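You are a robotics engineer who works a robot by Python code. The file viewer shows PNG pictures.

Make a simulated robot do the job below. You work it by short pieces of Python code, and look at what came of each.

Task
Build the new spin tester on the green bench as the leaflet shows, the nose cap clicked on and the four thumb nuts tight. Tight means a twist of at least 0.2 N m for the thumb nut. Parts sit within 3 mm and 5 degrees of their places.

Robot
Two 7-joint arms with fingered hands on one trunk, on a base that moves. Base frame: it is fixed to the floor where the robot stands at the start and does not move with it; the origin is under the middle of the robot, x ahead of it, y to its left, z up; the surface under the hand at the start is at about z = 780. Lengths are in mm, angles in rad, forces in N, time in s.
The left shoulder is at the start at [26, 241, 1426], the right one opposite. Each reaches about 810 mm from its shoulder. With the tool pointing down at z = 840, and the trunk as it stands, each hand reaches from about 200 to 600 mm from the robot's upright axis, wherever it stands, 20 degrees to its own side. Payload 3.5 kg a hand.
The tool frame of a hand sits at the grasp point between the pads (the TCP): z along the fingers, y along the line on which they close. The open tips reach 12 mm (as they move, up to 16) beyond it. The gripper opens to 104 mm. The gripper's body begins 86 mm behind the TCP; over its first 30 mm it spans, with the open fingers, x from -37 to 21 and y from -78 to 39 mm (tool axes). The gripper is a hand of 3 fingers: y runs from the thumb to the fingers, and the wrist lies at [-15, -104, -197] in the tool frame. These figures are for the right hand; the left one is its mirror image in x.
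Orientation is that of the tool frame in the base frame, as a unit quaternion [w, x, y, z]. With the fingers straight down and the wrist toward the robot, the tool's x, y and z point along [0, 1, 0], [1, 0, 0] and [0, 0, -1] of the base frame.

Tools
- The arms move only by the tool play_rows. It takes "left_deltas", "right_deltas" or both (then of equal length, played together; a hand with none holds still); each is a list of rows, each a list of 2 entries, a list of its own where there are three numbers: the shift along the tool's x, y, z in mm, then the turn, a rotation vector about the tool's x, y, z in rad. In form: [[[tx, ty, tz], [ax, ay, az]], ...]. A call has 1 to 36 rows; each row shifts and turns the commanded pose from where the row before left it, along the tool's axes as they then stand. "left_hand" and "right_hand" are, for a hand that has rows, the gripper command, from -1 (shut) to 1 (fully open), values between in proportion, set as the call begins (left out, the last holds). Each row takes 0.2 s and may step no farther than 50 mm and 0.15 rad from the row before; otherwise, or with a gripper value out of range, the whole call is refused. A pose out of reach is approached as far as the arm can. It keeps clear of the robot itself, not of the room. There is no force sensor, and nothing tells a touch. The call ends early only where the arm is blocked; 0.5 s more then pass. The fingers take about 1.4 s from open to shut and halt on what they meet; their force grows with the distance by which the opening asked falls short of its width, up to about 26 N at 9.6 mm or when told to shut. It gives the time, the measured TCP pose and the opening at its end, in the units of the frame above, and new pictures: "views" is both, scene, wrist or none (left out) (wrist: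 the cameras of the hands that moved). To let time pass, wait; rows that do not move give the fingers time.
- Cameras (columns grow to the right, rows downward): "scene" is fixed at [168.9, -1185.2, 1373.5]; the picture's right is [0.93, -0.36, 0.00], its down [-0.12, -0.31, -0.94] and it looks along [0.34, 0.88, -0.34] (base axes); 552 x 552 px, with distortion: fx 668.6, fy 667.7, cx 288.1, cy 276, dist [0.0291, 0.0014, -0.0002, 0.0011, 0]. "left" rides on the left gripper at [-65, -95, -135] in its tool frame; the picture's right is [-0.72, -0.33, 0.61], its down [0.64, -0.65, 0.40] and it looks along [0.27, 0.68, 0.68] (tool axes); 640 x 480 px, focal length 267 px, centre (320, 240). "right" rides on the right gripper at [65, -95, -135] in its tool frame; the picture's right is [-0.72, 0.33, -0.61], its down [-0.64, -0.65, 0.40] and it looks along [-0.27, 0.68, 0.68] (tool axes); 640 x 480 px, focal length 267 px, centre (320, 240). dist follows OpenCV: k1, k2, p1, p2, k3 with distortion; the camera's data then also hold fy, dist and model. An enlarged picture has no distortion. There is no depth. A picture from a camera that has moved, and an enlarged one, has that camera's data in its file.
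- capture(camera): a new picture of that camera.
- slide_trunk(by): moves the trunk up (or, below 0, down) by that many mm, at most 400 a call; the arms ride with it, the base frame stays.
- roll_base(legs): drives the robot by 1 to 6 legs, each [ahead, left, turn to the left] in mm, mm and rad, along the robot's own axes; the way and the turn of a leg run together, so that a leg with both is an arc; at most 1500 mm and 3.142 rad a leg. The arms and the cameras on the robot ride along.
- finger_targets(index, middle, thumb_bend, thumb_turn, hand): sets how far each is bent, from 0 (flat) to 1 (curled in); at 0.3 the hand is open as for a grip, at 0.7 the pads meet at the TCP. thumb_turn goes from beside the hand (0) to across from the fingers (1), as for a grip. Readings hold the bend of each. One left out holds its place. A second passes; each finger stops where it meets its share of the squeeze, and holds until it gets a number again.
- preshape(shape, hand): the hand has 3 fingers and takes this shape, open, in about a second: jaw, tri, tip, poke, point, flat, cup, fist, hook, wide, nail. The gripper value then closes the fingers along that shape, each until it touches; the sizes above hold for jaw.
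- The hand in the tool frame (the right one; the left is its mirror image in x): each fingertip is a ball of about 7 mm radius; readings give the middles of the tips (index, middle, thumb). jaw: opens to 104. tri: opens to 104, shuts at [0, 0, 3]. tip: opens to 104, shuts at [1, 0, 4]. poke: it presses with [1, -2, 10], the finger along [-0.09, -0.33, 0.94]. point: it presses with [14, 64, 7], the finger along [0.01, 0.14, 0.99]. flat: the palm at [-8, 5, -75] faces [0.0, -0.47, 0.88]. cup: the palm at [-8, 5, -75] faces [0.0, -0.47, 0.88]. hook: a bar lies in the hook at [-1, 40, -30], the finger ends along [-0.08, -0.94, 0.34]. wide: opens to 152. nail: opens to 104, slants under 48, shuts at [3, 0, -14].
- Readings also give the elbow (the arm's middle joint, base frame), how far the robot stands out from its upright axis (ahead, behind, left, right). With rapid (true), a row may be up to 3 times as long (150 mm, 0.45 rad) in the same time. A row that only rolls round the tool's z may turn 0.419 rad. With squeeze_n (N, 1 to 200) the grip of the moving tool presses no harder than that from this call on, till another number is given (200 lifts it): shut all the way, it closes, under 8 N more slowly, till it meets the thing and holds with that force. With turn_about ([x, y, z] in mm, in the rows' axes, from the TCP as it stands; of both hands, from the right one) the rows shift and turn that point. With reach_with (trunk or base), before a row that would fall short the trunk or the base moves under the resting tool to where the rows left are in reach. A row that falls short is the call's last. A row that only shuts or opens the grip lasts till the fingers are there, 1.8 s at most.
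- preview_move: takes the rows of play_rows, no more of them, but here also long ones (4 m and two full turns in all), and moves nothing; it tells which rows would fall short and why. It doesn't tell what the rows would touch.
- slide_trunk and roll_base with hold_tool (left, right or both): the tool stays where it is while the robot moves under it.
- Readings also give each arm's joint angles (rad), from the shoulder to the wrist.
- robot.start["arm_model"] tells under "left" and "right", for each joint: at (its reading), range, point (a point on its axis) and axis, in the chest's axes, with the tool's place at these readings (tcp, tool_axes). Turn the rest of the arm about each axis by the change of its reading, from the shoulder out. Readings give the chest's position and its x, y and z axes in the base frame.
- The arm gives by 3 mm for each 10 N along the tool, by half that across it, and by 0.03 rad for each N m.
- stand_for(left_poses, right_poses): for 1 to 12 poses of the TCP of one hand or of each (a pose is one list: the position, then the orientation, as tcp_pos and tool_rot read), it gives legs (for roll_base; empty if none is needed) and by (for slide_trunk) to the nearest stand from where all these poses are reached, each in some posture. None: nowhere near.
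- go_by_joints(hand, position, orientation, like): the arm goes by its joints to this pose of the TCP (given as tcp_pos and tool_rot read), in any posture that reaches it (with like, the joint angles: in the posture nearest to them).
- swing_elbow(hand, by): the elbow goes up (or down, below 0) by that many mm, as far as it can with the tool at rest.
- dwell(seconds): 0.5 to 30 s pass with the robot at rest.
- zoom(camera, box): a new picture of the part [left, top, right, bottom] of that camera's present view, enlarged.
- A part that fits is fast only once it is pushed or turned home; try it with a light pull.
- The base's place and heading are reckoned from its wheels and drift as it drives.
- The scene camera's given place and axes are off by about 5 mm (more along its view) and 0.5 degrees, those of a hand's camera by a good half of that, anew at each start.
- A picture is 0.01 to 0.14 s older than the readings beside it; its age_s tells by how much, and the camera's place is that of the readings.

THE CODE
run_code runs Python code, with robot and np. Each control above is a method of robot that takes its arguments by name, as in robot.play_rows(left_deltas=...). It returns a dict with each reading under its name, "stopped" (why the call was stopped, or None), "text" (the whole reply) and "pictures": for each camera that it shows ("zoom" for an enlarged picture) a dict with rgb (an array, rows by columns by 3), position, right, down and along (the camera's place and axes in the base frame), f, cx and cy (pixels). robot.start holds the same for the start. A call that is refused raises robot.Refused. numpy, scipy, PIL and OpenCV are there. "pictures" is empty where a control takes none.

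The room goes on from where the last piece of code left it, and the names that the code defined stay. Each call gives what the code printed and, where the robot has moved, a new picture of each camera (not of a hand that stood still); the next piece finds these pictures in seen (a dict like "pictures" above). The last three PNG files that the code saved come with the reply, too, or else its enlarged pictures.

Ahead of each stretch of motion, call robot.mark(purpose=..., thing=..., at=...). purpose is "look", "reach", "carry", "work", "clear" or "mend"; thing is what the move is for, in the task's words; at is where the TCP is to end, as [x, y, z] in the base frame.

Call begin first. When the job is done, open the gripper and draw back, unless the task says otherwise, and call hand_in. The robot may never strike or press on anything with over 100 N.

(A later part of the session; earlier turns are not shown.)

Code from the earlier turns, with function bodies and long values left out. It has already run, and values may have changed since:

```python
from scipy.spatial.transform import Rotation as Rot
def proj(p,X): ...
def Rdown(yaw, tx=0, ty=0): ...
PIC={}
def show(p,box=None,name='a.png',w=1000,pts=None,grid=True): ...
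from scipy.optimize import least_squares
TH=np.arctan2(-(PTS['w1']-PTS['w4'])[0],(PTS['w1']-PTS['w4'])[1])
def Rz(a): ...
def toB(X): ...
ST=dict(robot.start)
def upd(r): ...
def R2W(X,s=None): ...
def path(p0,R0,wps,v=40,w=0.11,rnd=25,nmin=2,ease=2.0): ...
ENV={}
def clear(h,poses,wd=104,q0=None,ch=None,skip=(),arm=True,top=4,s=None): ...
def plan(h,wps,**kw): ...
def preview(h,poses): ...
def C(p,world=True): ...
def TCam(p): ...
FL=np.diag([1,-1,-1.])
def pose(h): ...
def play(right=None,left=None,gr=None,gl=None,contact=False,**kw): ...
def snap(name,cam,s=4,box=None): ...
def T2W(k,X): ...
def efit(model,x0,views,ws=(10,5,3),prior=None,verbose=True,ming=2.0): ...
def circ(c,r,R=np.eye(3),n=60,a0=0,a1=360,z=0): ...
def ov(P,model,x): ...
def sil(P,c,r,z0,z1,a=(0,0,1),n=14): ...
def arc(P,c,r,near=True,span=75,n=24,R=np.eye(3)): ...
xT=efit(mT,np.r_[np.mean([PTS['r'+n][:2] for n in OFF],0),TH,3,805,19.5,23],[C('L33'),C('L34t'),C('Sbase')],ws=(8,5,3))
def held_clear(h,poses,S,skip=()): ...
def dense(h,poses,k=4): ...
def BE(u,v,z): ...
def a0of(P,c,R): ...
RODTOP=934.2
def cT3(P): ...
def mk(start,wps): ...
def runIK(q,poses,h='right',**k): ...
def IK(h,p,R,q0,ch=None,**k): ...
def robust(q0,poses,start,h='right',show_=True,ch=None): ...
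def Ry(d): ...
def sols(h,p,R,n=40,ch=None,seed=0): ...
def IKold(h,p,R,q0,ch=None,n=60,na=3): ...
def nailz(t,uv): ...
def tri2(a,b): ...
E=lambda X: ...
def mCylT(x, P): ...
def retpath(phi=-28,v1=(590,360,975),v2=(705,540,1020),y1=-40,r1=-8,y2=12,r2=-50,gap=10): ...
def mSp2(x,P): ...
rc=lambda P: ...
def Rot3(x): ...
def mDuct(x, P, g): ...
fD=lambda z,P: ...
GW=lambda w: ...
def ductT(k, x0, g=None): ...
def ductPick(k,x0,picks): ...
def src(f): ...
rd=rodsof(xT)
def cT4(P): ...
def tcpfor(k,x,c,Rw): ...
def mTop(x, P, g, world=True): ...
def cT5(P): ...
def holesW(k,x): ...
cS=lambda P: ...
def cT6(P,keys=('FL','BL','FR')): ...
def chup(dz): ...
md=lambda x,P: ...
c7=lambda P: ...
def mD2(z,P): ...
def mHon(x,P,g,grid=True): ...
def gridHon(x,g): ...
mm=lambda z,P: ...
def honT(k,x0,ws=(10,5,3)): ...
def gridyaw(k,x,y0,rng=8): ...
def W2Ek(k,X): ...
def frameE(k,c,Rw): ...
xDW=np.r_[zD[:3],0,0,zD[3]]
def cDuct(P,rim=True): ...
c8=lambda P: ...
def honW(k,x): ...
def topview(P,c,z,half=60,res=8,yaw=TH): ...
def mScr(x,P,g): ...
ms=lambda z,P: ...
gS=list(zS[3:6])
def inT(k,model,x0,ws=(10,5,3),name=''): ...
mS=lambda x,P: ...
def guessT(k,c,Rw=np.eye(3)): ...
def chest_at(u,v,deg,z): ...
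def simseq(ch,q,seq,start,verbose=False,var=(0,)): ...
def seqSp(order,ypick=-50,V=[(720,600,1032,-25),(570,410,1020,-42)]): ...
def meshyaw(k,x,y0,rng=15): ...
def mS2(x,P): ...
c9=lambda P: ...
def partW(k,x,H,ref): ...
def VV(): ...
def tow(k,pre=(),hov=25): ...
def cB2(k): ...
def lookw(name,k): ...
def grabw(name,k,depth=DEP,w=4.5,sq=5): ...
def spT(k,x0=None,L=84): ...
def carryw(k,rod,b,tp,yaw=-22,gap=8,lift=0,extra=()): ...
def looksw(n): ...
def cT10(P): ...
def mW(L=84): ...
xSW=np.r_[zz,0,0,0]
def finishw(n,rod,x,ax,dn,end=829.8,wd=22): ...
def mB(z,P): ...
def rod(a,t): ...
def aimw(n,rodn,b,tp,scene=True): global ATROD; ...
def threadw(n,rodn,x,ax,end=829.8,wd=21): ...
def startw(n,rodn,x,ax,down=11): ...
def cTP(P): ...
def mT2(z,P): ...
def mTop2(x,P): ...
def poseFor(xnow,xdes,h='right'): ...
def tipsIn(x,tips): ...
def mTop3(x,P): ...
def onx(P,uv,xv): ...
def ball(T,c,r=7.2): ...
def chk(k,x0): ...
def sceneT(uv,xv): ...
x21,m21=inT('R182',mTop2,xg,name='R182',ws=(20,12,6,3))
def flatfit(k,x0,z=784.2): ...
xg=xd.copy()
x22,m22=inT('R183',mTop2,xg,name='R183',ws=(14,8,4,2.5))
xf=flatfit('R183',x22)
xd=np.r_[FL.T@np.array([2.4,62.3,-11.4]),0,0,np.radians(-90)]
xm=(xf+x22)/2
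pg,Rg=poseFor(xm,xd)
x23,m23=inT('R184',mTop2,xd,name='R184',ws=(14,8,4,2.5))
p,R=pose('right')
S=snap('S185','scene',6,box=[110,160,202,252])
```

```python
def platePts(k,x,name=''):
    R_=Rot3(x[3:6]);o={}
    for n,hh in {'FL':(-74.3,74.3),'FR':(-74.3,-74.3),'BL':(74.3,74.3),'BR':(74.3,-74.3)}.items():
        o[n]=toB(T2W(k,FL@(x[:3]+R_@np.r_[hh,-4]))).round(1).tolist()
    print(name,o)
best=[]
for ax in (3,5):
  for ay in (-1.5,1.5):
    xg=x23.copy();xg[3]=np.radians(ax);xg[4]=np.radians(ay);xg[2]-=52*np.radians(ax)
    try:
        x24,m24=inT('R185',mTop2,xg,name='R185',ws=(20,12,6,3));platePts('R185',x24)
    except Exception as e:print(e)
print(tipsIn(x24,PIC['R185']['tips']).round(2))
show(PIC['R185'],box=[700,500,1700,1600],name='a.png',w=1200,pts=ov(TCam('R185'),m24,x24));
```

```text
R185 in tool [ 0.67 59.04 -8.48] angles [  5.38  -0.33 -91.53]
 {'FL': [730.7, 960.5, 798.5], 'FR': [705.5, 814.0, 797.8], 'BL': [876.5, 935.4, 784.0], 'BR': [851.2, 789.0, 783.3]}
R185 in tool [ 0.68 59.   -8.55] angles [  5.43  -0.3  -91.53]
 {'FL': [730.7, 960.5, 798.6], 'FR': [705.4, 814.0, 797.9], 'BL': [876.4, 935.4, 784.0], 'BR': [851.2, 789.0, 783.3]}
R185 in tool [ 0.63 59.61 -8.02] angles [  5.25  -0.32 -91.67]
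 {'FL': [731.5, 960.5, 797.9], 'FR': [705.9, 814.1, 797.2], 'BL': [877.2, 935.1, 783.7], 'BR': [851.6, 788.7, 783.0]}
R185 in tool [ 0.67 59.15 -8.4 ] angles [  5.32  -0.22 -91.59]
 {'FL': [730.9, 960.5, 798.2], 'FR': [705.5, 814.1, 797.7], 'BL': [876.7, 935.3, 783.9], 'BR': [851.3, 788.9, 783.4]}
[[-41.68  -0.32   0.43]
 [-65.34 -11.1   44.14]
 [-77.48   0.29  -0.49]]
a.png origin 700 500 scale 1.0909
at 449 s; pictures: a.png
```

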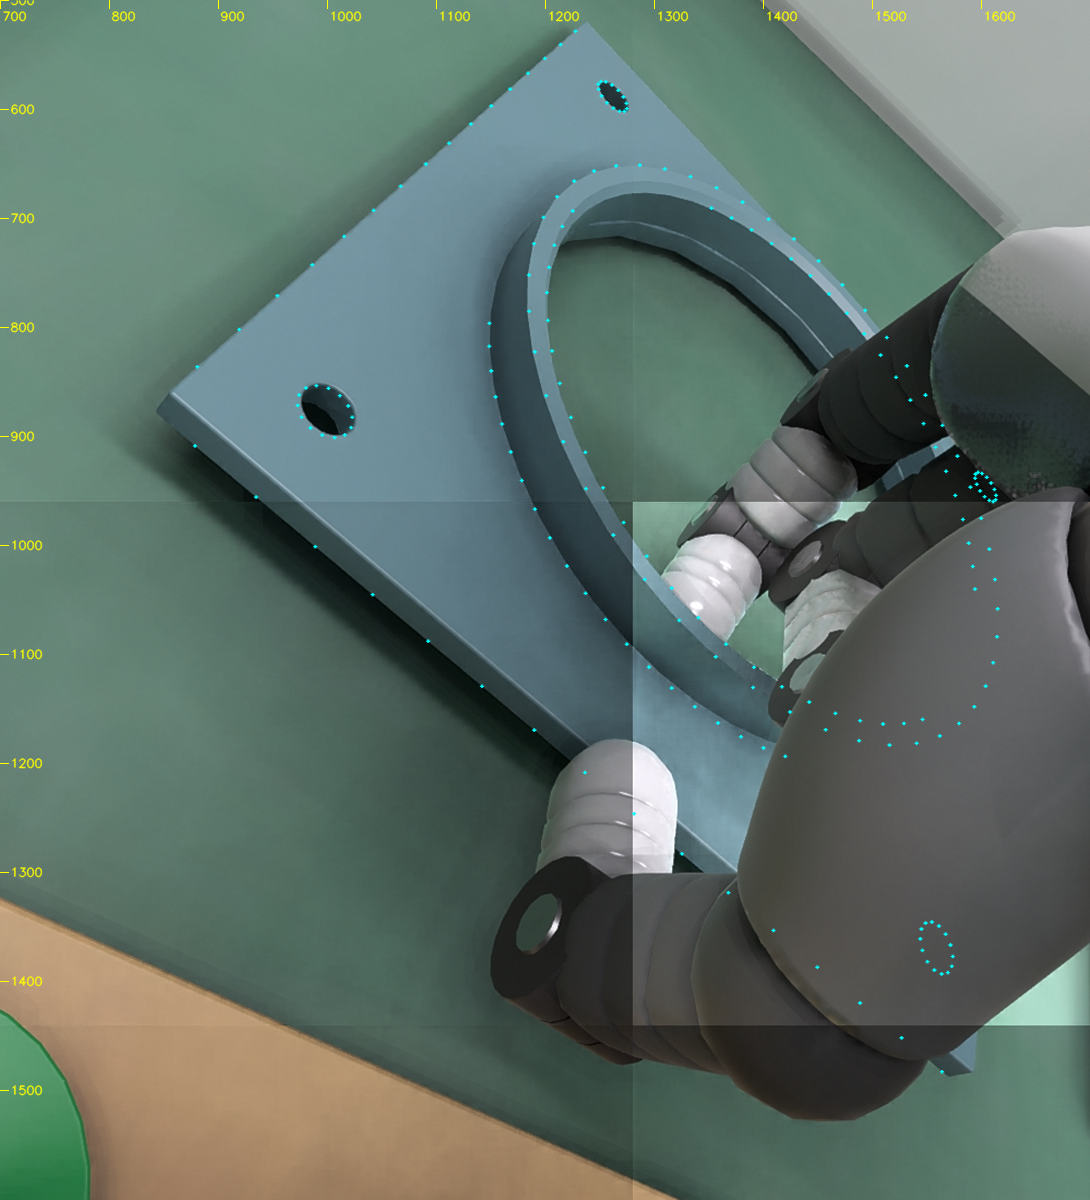

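```python
p,R=pose('right')
r=play(right=[(p,R)]*2,gr=-1,squeeze_n=24,contact=True)
snap('R186','right');x25,m25=inT('R186',mTop2,np.r_[x23[:2],x23[2]-5,np.radians([5.4,-0.3,-91.3])],name='R186',ws=(14,8,4,2.5));platePts('R186',x25)
r=play(right=plan('right',[(p+[0,0,14],R,4)],ease=2))
snap('R187','right');S=snap('S187','scene',6,box=[110,160,202,252])
show(PIC['R187'],box=[700,500,1700,1600],name='a.png',w=1200,pts=ov(TCam('R187'),m25,x25));show(S,box=[100,200,500,500],name='c.png',w=1000);print(ST['right_bend'])
```

```text
right meas-cmd [-0.4 -0.5 -0.7] [-0.05  0.11 -0.03]
right t 449.5 tcp [ 536.65 1002.65  786.62] benchW [732.8 882.5 786.6] yaw/tilt [-10.24   0.21   0.12] w 16.2 q [0.606, 0.136, -0.627, 0.983, -0.19, -1.1, 1.215] elbowB [ 448.  683. 1058.] tips [[2.5, 15.7, -12.2], [-8.8, -2.1, -58.4], [3.4, -18.7, -13.1]]
R186 in tool [-0.94 63.94 -3.6 ] angles [  3.5    0.43 -92.91]
 {'FL': [737.3, 959.6, 790.1], 'FR': [708.6, 813.8, 791.4], 'BL': [882.8, 930.9, 780.5], 'BR': [854.1, 785.1, 781.9]}
right meas-cmd [ 0.2 -0.3  0.1] [0.   0.16 0.04]
right t 451.0 tcp [ 536.7  1002.58  800.63] benchW [732.8 882.4 800.6] yaw/tilt [-10.23   0.26   0.12] w 15.9 q [0.599, 0.15, -0.618, 1.056, -0.176, -1.155, 1.19] elbowB [ 447.  681. 1056.] tips [[2.5, 15.7, -12.2], [-8.8, -2.1, -58.4], [3.4, -18.7, -13.1]]
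a.png origin 700 500 scale 1.0909
c.png origin 100 200 scale 2.5
[0.72, 1.0, 0.5, 1.0]
at 451 s; pictures: scene, right, a.png, c.png
```

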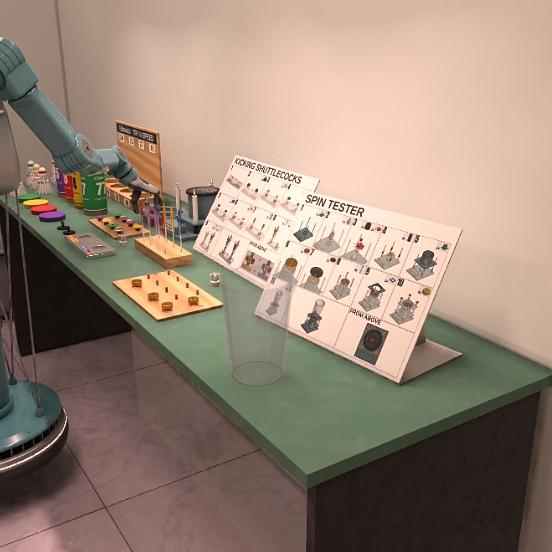

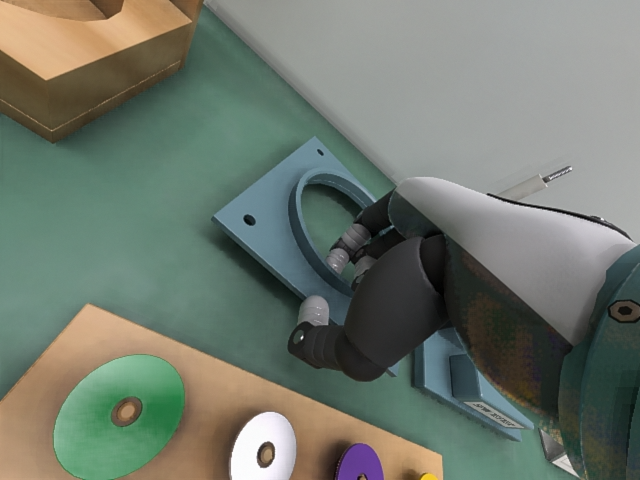

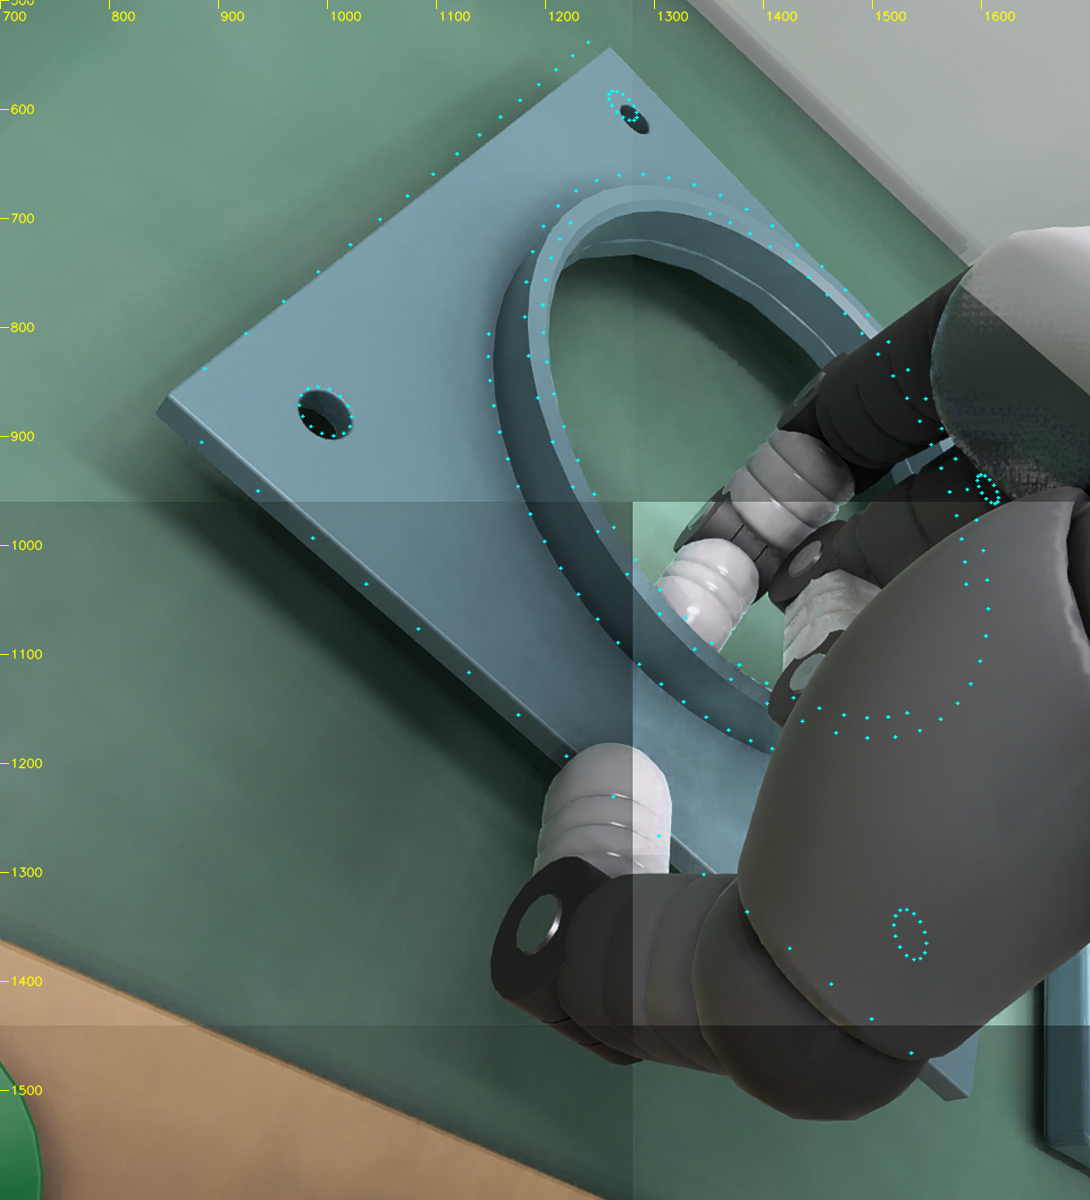

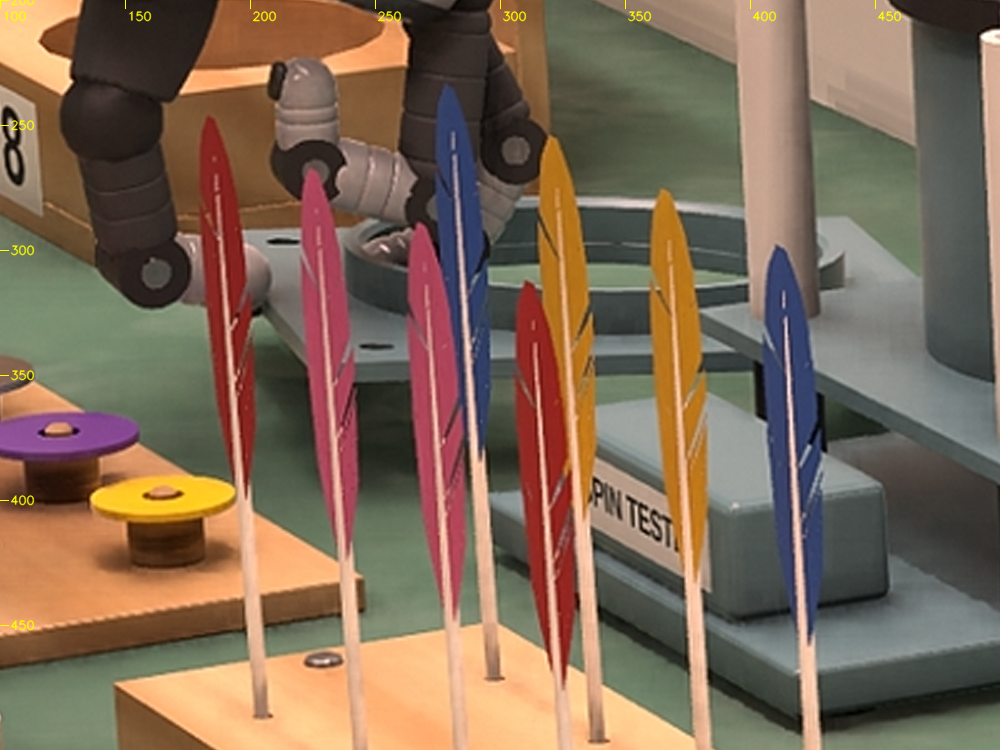

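```python
PL={'hFL':(-60,60,0),'hBL':(60,60,0),'cFL':(-74.3,74.3,0),'cBL':(74.3,74.3,0),'cFR':(-74.3,-74.3,0),'hFR':(-60,-60,0),'hBR':(60,-60,0),'cBR':(74.3,-74.3,0),'bFL':(-74.3,74.3,-4),'bFR':(-74.3,-74.3,-4)}
def pnpT(k,uv,x0):
    T=TCam(k);X=np.array([PL[n] for n in uv],float);U=np.array([uv[n] for n in uv],float)
    f=lambda x:(proj(T,(x[:3]+X@Rot3(x[3:6]).T)@FL.T)-U).ravel()
    s=least_squares(f,x0,x_scale='jac');print('pnp',(FL@s.x[:3]).round(2),np.degrees(s.x[3:]).round(2),'res',s.fun.round(1));return s.x
d2=lambda a,b:(700+a/1.0909,500+b/1.0909)
x26=pnpT('R187',{'hFL':d2(325,414),'hBL':d2(635,119),'cFL':d2(170,395),'cBL':d2(610,46),'cFR':d2(972,1096),'bFL':d2(156,415),'bFR':d2(947,1100)},x25)
def mTop4(x,P):
    R_=Rot3(x[3:6]);c=np.array(x[:3]);a=R_[:,2];a0=a0of(P,c,R_);H=10.1;hw=74.3
    out=[circ(c+a*H,56,R_,72),circ(c+a*H,52.66,R_,24,a0-70,a0+70),circ(c+a*(H-1.2),50.94,R_,30,a0+120,a0+240),circ(c,56,R_,20,a0-45,a0+45)]
    for sx,sy in ((1,1),(-1,1)):out.append(circ(c+R_@[60*sx,60*sy,0],3.8,R_,20))
    L=lambda a_,b_,n:np.linspace(c+R_@np.array(a_,float),c+R_@np.array(b_,float),n)
    out+=[L((-72,hw,0),(72,hw,0),30),L((hw,72,0),(hw,30,0),12),L((-hw,72,-4),(-hw,14,-4),16),L((-hw,-64,-4),(-hw,-73,-4),8),L((-73,-hw,0),(-64,-hw,0),8)]
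    return out
x26,m26=inT('R187',mTop4,x26,name='R187',ws=(8,5,3));platePts('R187',x26);print(tipsIn(x26,PIC['R187']['tips']).round(2))
upd(robot.dwell(seconds=1.5));snap('R188','right')
x27,m27=inT('R188',mTop4,x26,name='R188',ws=(12,8,5,3));platePts('R188',x27);print(ST['right_fingertips'])
show(PIC['R188'],box=[700,500,1700,1600],name='a.png',w=1200,pts=ov(TCam('R188'),m27,x27));
def plateW(k,x):
    c=T2W(k,FL@x[:3]);Rw=np.stack([T2W(k,FL@(x[:3]+Rot3(x[3:6])[:,i]))-c for i in range(3)],1)
    s=least_squares(lambda a:(Rot3(a)-Rw).ravel(),[0,0,np.arctan2(Rw[1,0],Rw[0,0])]);return np.r_[c,s.x]
S=snap('S188','scene',6,box=[110,160,202,252]);S=C('S188');show(S,box=[100,200,500,500],name='c.png',w=1000,pts=ov(S,mTop2,plateW('R188',x27)));
```

```text
pnp [-2.44 61.43 -5.52] [  3.33   1.88 -94.4 ] res [-2.1  1.3 -0.6 -1.5 -0.3  0.9  0.1  0.8 -1.6  0.4  2.3 -2.1  1.8  0. ]
R187 in tool [-2.41 60.77 -5.77] angles [  3.74   1.28 -94.4 ]
 {'FL': [736.2, 960.0, 805.3], 'FR': [703.9, 815.0, 809.1], 'BL': [880.9, 927.5, 795.2], 'BR': [848.5, 782.5, 799.0]}
[[-45.63   1.3    3.58]
 [-65.39 -12.57  48.26]
 [-79.99  -0.44   2.26]]
R188 in tool [-2.44 60.82 -5.7 ] angles [  3.69   1.25 -94.3 ]
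 {'FL': [736.1, 959.9, 805.2], 'FR': [704.0, 814.8, 808.9], 'BL': [880.8, 927.6, 795.2], 'BR': [848.7, 782.5, 798.9]}
[[2.5, 15.7, -12.2], [-8.8, -2.1, -58.4], [3.4, -18.7, -13.1]]
a.png origin 700 500 scale 1.0909
c.png origin 100 200 scale 2.5
at 453 s; pictures: scene, a.png, c.png
```

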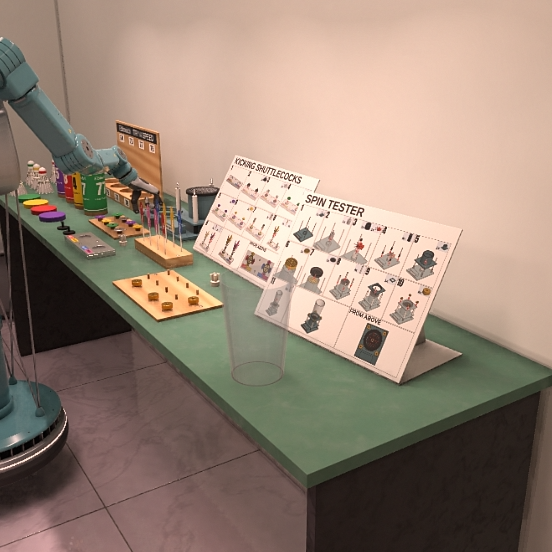

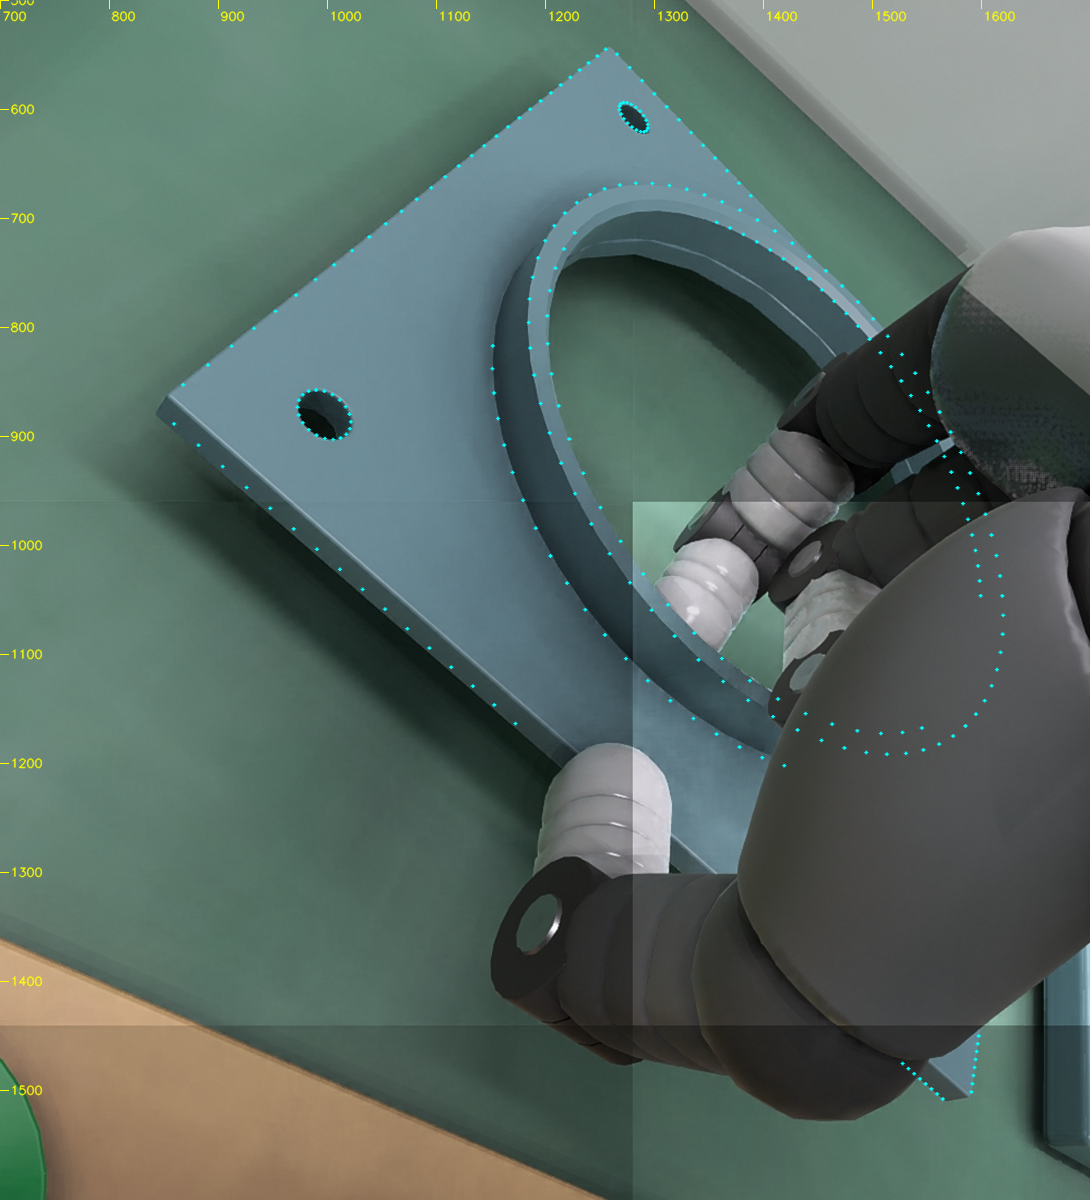

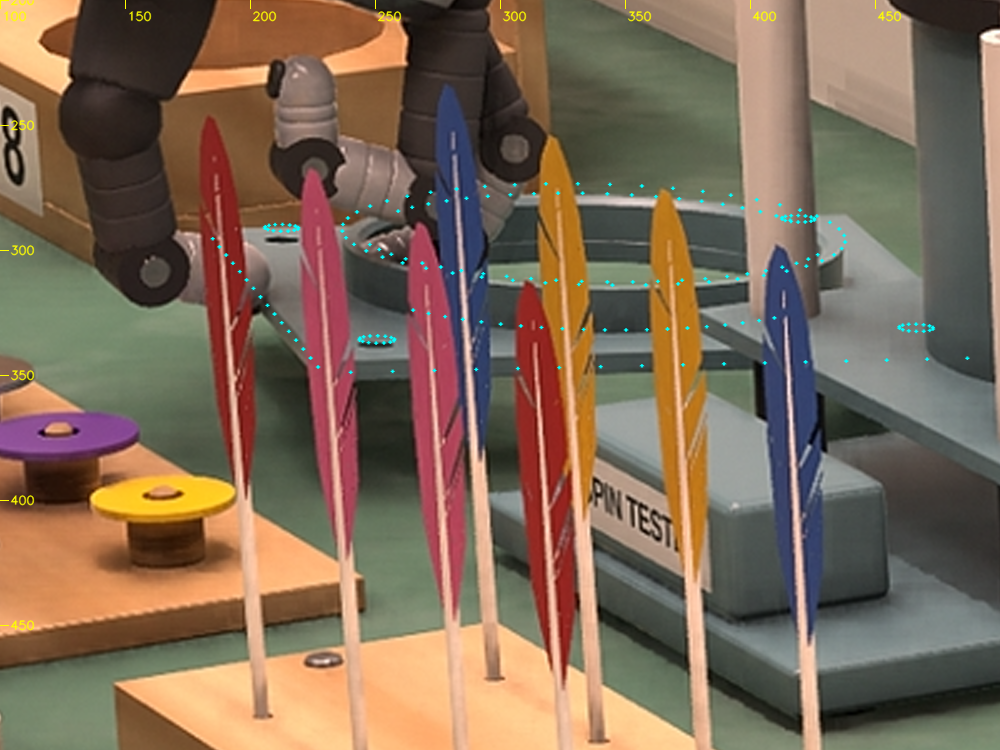

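```python
xPT=x27
pt,Rt_=tcpfor('R188',xPT,np.r_[xT[:2],RODTOP+4+14],Rz(xT[2]));print(toB(R2W(pt)),Rot.from_matrix(Rdown(TH).T@Rt_).as_euler('ZXY',degrees=True))
p,R=pose('right')
Rl=Rz(np.radians(-8))@Rt_
p1=p+[0,0,70]
ps=plan('right',[(p1,Rl)],v=14,w=0.03,ease=3);print(len(ps))
HP=[list(FL@(xPT[:3]+Rot3(xPT[3:])@[a,b_,-4]))+[1] for a in np.linspace(-74,74,9) for b_ in np.linspace(-74,74,9)]
ENV.pop('topplate',0);ENV.pop('collar',0);TOPDOWN=False
ps2=path(p1,Rl,[(np.r_[p[:2],925],Rl),(BE(742,845,962),Rt_),(pt+[-4,16,8],Rt_),(pt,Rt_,10)],v=22,rnd=16,ease=3);print(len(ps2))
held_clear('right',dense('right',ps+ps2),HP,skip=('table',));robust(ST['right_joint angles'],ps+ps2+[(pt-[0,0,35],Rt_)],(p,R));preview('right',ps+ps2);clear('right',ps+ps2+[(pt-[0,0,35],Rt_)],40,top=4,skip=('table',))
```

```text
[779.52 677.53 942.65] [-1.79 -3.69  1.25]
8
17
held clear [('rodFR', (15, 99)), ('rodFL', (15, 99)), ('rodBL', (15, 99)), ('rodBR', (15, 99))]
end [ 0.31  0.73 -0.27  1.64  0.34 -1.1   0.71] err 0.2 margin [1.46 0.55 1.95 0.76 2.48 0.53 1.81] | j1 of variants [0.31, 0.31, 0.31, 0.31] errs [0, 0, 0, 0] max j2 0.77
every row is in reach
right clear: [('scr', -10, 'finger', 25), ('duct', -6, 'finger', 25), ('rodFL', 14, 'finger', 18), ('discs', 21, 'finger', 0)] ('ikerr 0.1', 'q', [0.31, 0.73, -0.27, 1.64, 0.34, -1.1, 0.71], 'elbow', [436.0, 488.0, 1088.0])
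at 453 s; pictures: scene
```

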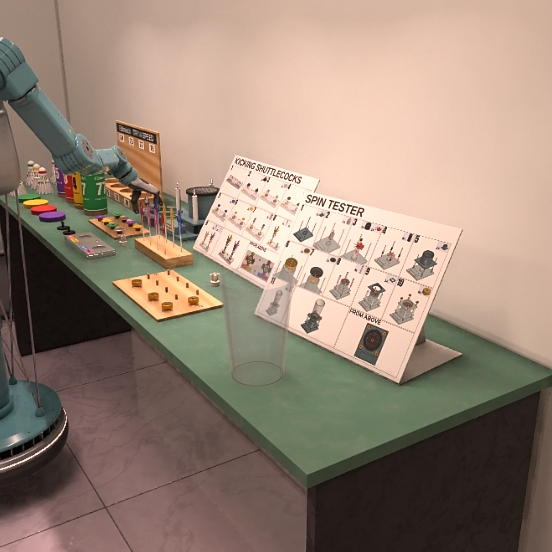

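```python
robot.mark(purpose='carry',thing='top plate',at=[float(v) for v in pt-[0,0,35]])
r=play(right=ps)
snap('R189','right')
x28,m28=inT('R189',mTop4,x27,name='R189',ws=(14,8,5,3));platePts('R189',x28);print(tipsIn(x28,PIC['R189']['tips']).round(2))
show(PIC['R189'],box=[700,400,1700,1600],name='a.png',w=1000,pts=ov(TCam('R189'),m28,x28));
```

```text
right meas-cmd [ 1.   0.8 -1.4] [-0.29  0.22 -0.41]
right t 454.4 tcp [ 537.16 1002.94  869.96] benchW [733.4 882.7 870. ] yaw/tilt [-6.45 -3.54  1.09] w 15.8 q [0.567, 0.246, -0.623, 1.381, -0.14, -1.319, 1.114] elbowB [ 450.  650. 1054.] tips [[3.2, 16.2, -11.4], [-8.8, -2.1, -58.4], [1.5, -18.5, -13.9]]
R189 in tool [-2.59 60.79 -4.6 ] angles [  4.65   3.49 -95.28]
 {'FL': [732.6, 960.9, 872.2], 'FR': [707.5, 814.6, 878.6], 'BL': [879.1, 935.7, 869.9], 'BR': [853.9, 789.4, 876.3]}
[[-45.32   1.31   3.51]
 [-65.89 -15.45  48.05]
 [-79.8   -3.65   3.08]]
a.png origin 700 400 scale 0.8333
at 454 s; pictures: scene, right, a.png
```

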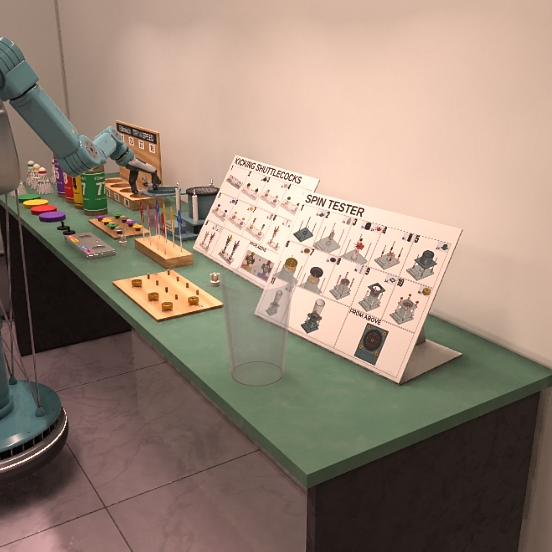

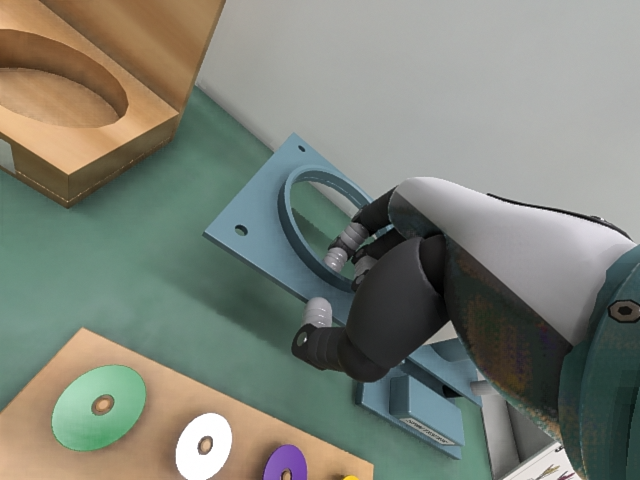

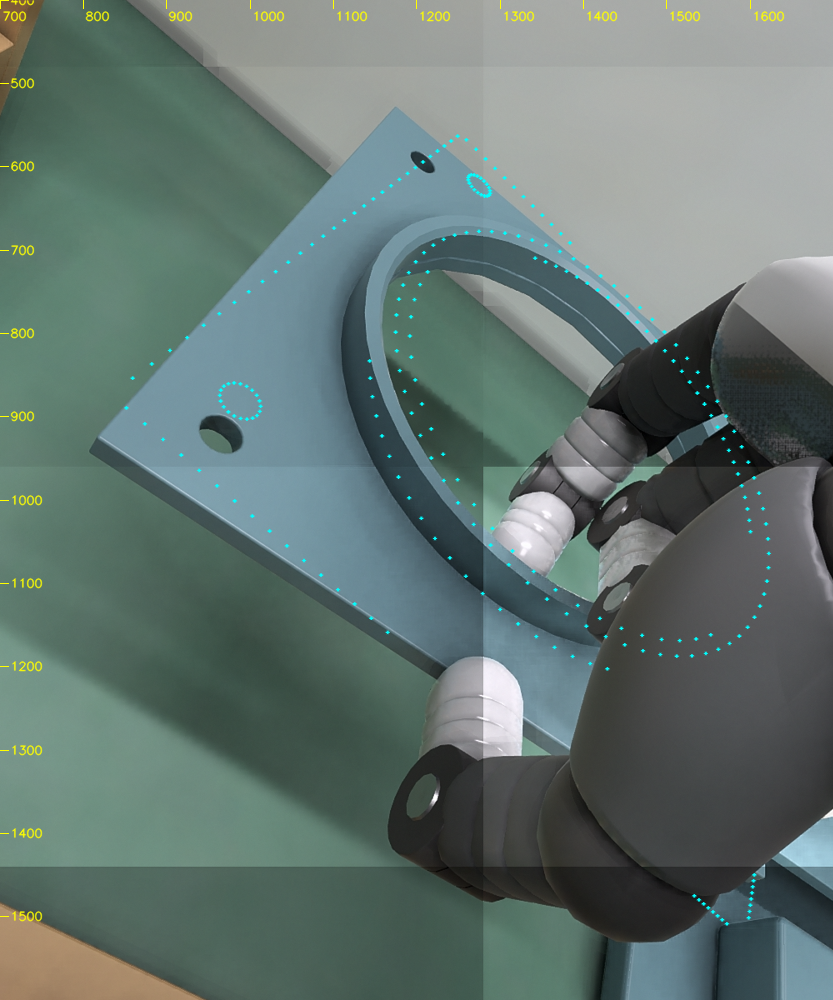

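```python
d2=lambda a,b:(700+a/.8333,400+b/.8333)
x28=pnpT('R189',{'hFL':d2(221,434),'hBL':d2(423,162),'cFL':d2(98,436),'cBL':d2(395,107),'cFR':d2(764,877),'bFL':d2(89,451)},x27)
x28,m28=inT('R189',mTop4,x28,name='R189',ws=(8,5,3));platePts('R189',x28);print(tipsIn(x28,PIC['R189']['tips']).round(2))
show(PIC['R189'],box=[700,400,1700,1600],name='a.png',w=1100,pts=ov(TCam('R189'),m28,x28));
S=snap('S189','scene',6,box=[110,140,202,232]);S=C('S189');show(S,name='c.png',w=1000,pts=ov(S,mTop2,plateW('R189',x28)));
```

```text
pnp [ 4.7  61.37 -3.04] [  5.02   4.29 -87.27] res [-2.7  0.3 -1.5 -0.7  0.6  0.8  0.9  0.1  0.3  0.6  2.  -1.2]
R189 in tool [ 4.64 59.81 -4.4 ] angles [  5.67   3.8  -87.17]
 {'FL': [720.6, 958.8, 873.7], 'FR': [716.5, 810.4, 880.4], 'BL': [869.1, 954.4, 867.8], 'BR': [864.9, 806.0, 874.6]}
[[-44.12   0.43   2.55]
 [-67.64 -13.45  46.62]
 [-78.93   0.4    1.5 ]]
a.png origin 700 400 scale 0.9167
c.png origin 0 0 scale 1.8116
at 454 s; pictures: a.png, c.png
```

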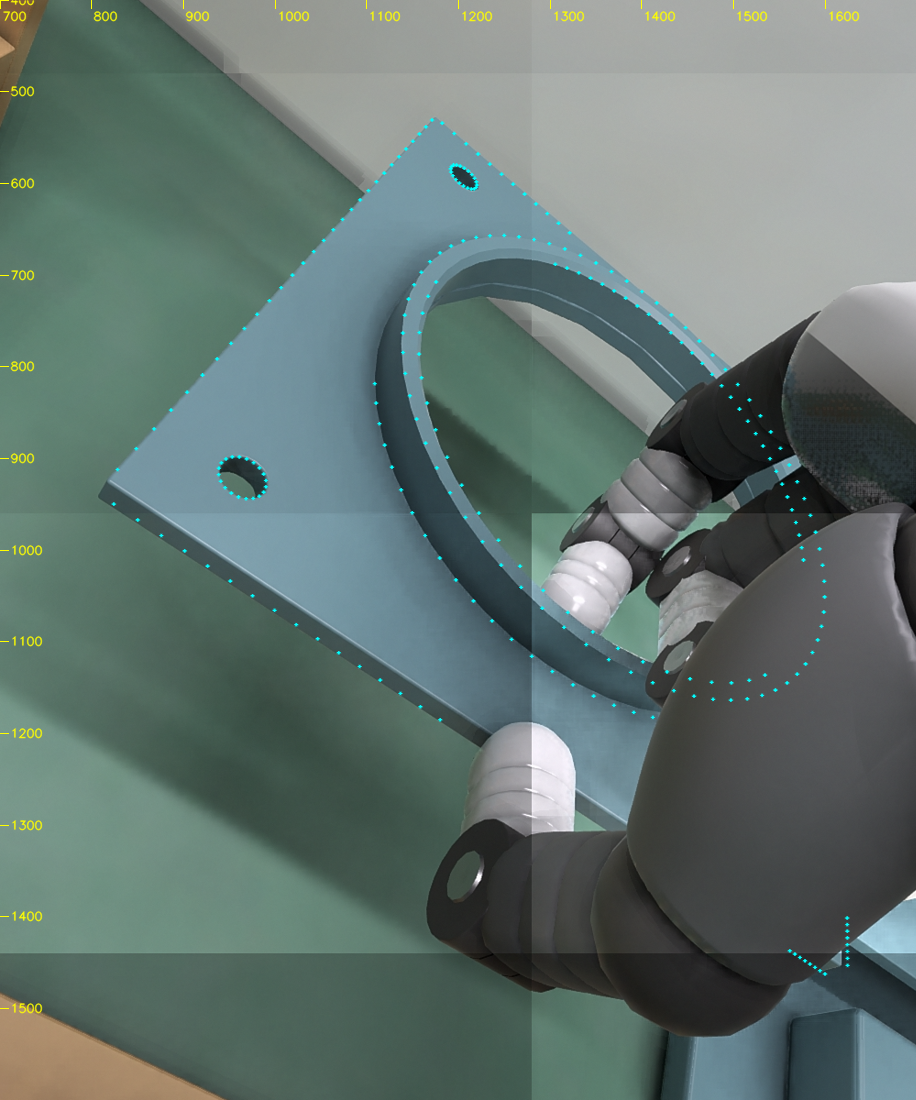

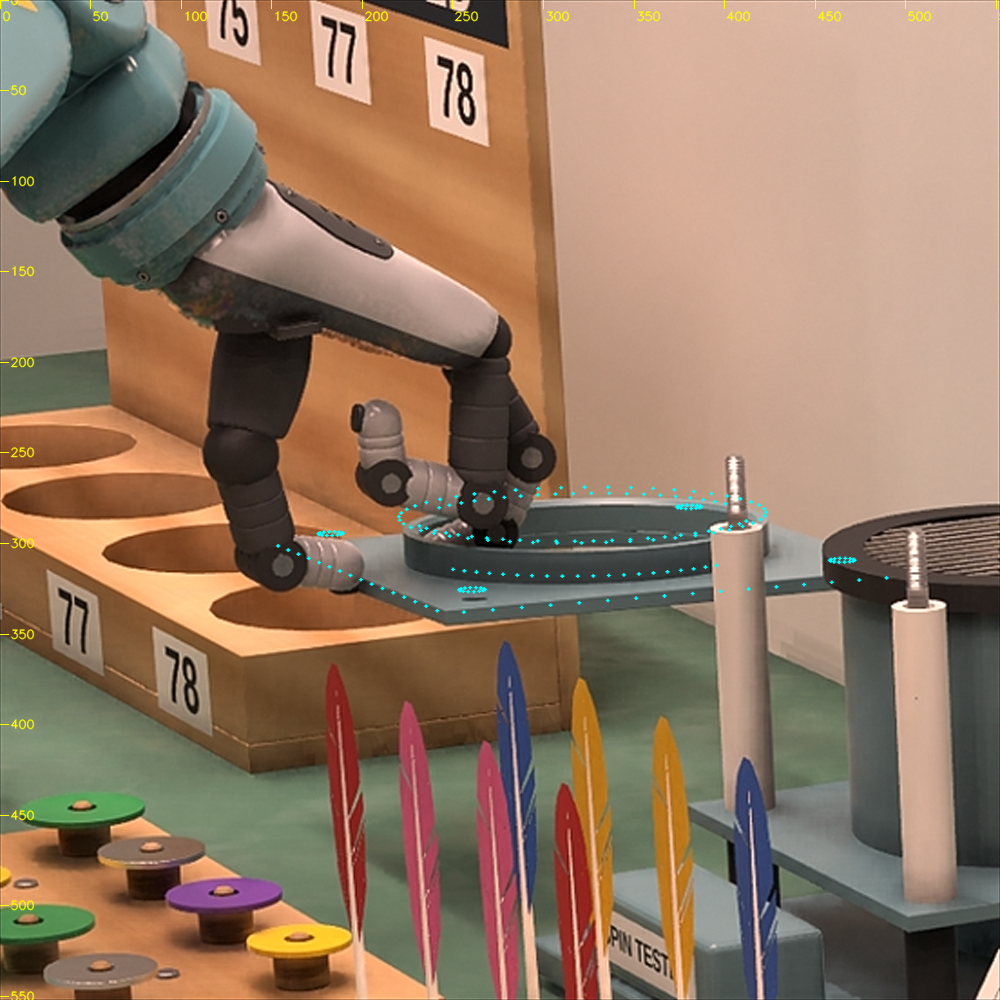

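```python
xPT=x28.copy();xPT[:3]+=FL.T@np.array([-0.3,1.0,1.0])
pt,Rt_=tcpfor('R189',xPT,np.r_[xT[:2],RODTOP+4+20],Rz(xT[2]));print(toB(R2W(pt)),Rot.from_matrix(Rdown(TH).T@Rt_).as_euler('ZXY',degrees=True))
p,R=pose('right')
ps2=plan('right',[(np.r_[p[:2],935],R),(BE(742,848,968),Rt_),(pt+[-4,20,8],Rt_),(pt,Rt_,8)],v=18,rnd=20,ease=4);print(len(ps2))
HP=[list(FL@(xPT[:3]+Rot3(xPT[3:])@[a,b_,-4]))+[1] for a in np.linspace(-74,74,9) for b_ in np.linspace(-74,74,9)]
held_clear('right',dense('right',ps2),HP,skip=('table',));preview('right',ps2)
r=play(right=ps2)
snap('R190','right');S=snap('S190','scene',6,box=[150,130,242,222])
show(PIC['R190'],name='a.png',w=1300,pts=ov(TCam('R190'),m28,x28));show(C('S190'),name='c.png',w=1100);
```

```text
[779.59 678.53 948.54] [ 5.49 -5.66  3.82]
22
held clear [('rodFR', (20, 87)), ('rodFL', (20, 87)), ('rodBL', (20, 87)), ('rodBR', (20, 87))]
every row is in reach
right meas-cmd [ 1.2 -0.2 -0. ] [ 0.2  -0.03  0.28]
right t 459.3 tcp [620.97 810.57 948.52] benchW [780.5 678.2 948.5] yaw/tilt [-5.28 -5.71  3.97] w 15.0 q [0.314, 0.745, -0.234, 1.749, 0.3, -1.22, 0.852] elbowB [ 437.  485. 1093.] tips [[4.6, 14.5, -12.0], [-8.8, -2.1, -58.4], [2.5, -17.4, -13.8]]
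a.png origin 0 0 scale 0.5078
c.png origin 0 0 scale 1.9928
at 459 s; pictures: scene, right, a.png, c.png
```

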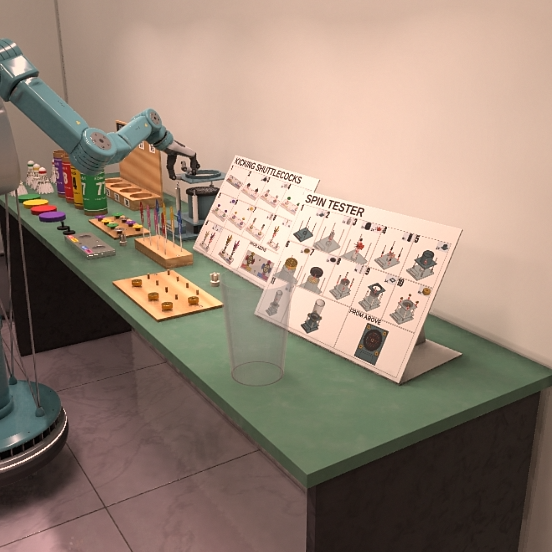

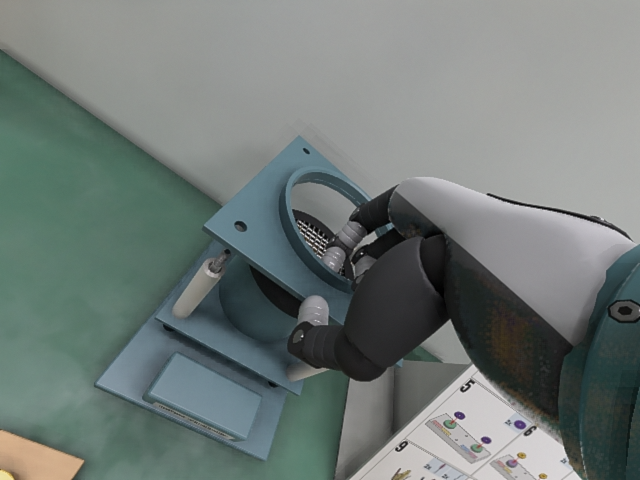

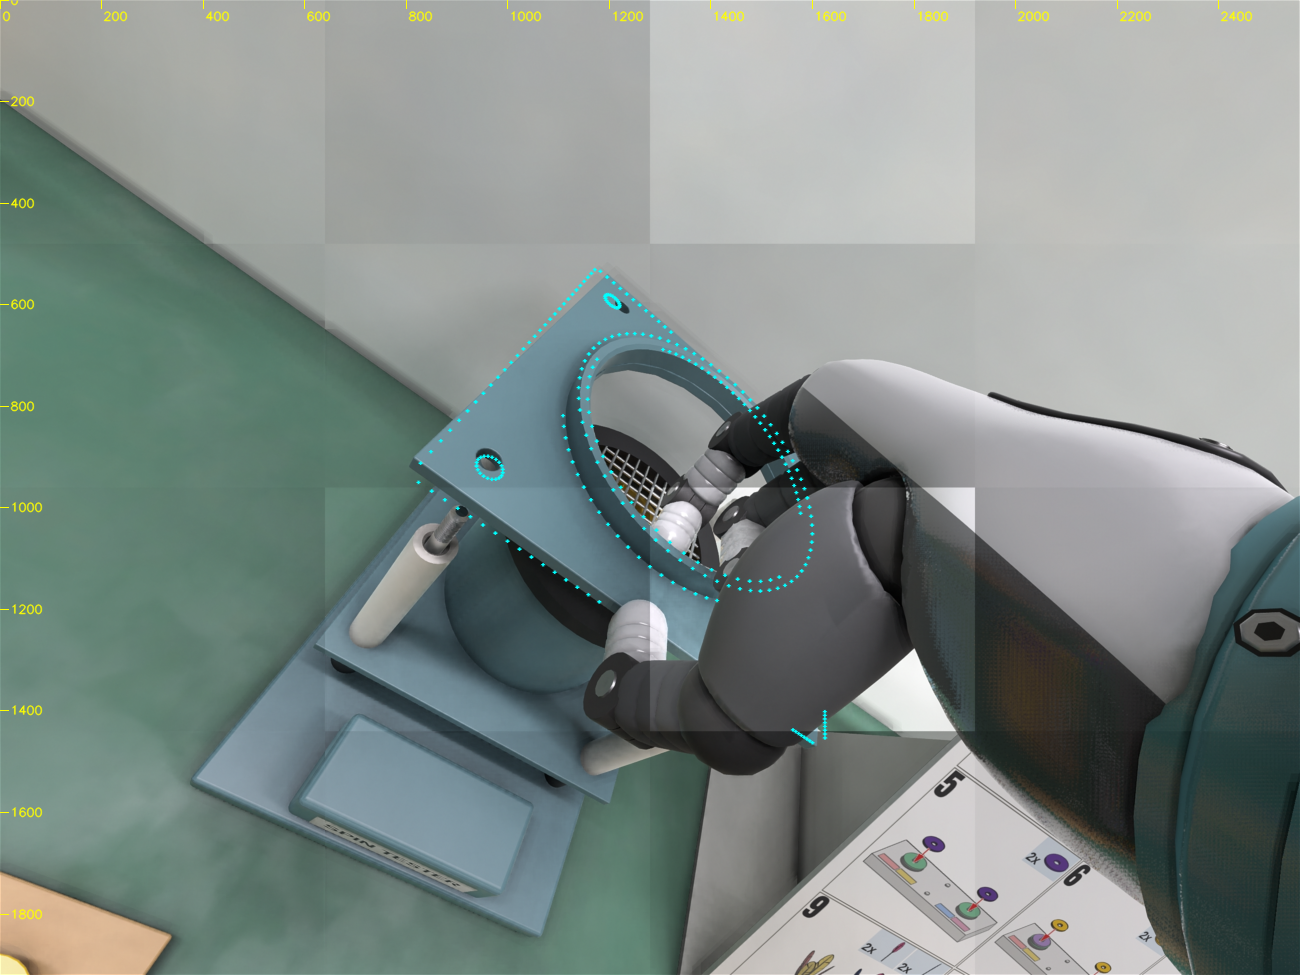

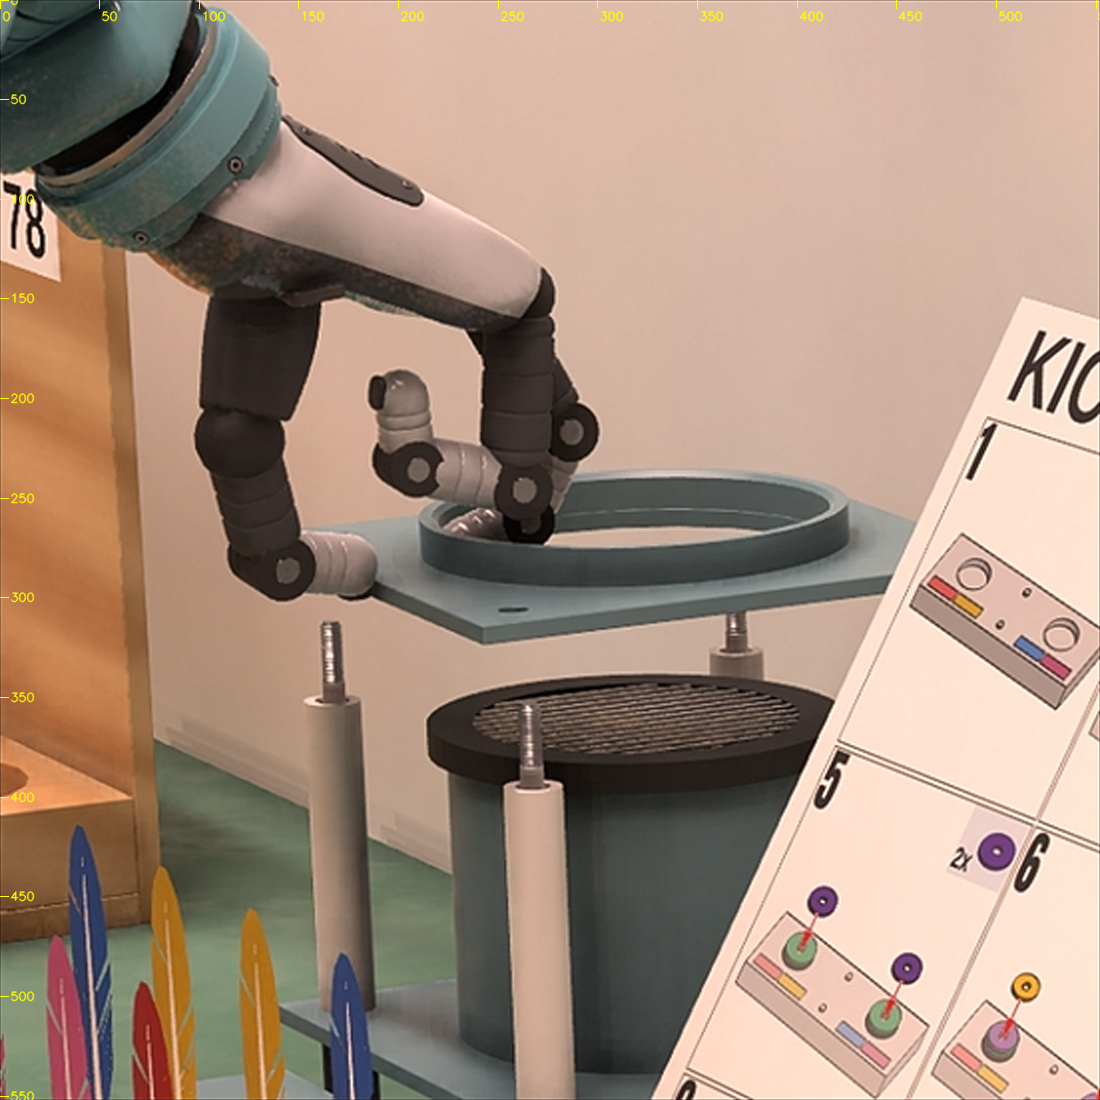

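```python
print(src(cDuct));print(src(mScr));print(gS,xSW,xDW)
ATROD=None
P=C('R190');show(P,box=[300,700,1400,1900],name='a.png',w=1200,pts=[proj(P,c[0] if isinstance(c,tuple) else c) for c in cT10(P)])
S=C('S190');rodc=lambda P:sum([sil(P,rd[k],2.97,914,932,n=12)+[arc(P,np.r_[rd[k][:2],RODTOP],1.97,near=False,span=70,n=8)] for k in ('FL','FR','BL')],[])
show(S,box=[120,270,420,450],name='c.png',w=1200,pts=[proj(S,c) for c in rodc(S)]);
```

```text
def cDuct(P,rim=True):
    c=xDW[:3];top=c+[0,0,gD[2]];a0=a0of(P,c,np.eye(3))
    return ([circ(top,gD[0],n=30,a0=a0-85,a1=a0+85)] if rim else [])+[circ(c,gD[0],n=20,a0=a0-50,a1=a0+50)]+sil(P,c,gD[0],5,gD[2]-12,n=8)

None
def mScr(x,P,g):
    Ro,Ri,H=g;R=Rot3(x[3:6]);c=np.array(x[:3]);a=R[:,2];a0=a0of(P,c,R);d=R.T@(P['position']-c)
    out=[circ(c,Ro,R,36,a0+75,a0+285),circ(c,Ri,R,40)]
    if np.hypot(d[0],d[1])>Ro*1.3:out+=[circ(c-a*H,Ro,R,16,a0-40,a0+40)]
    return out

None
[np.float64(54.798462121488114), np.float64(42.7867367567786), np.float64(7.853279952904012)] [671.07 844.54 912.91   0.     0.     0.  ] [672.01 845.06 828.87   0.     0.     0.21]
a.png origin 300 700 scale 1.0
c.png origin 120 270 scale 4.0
at 459 s; pictures: a.png, c.png
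```

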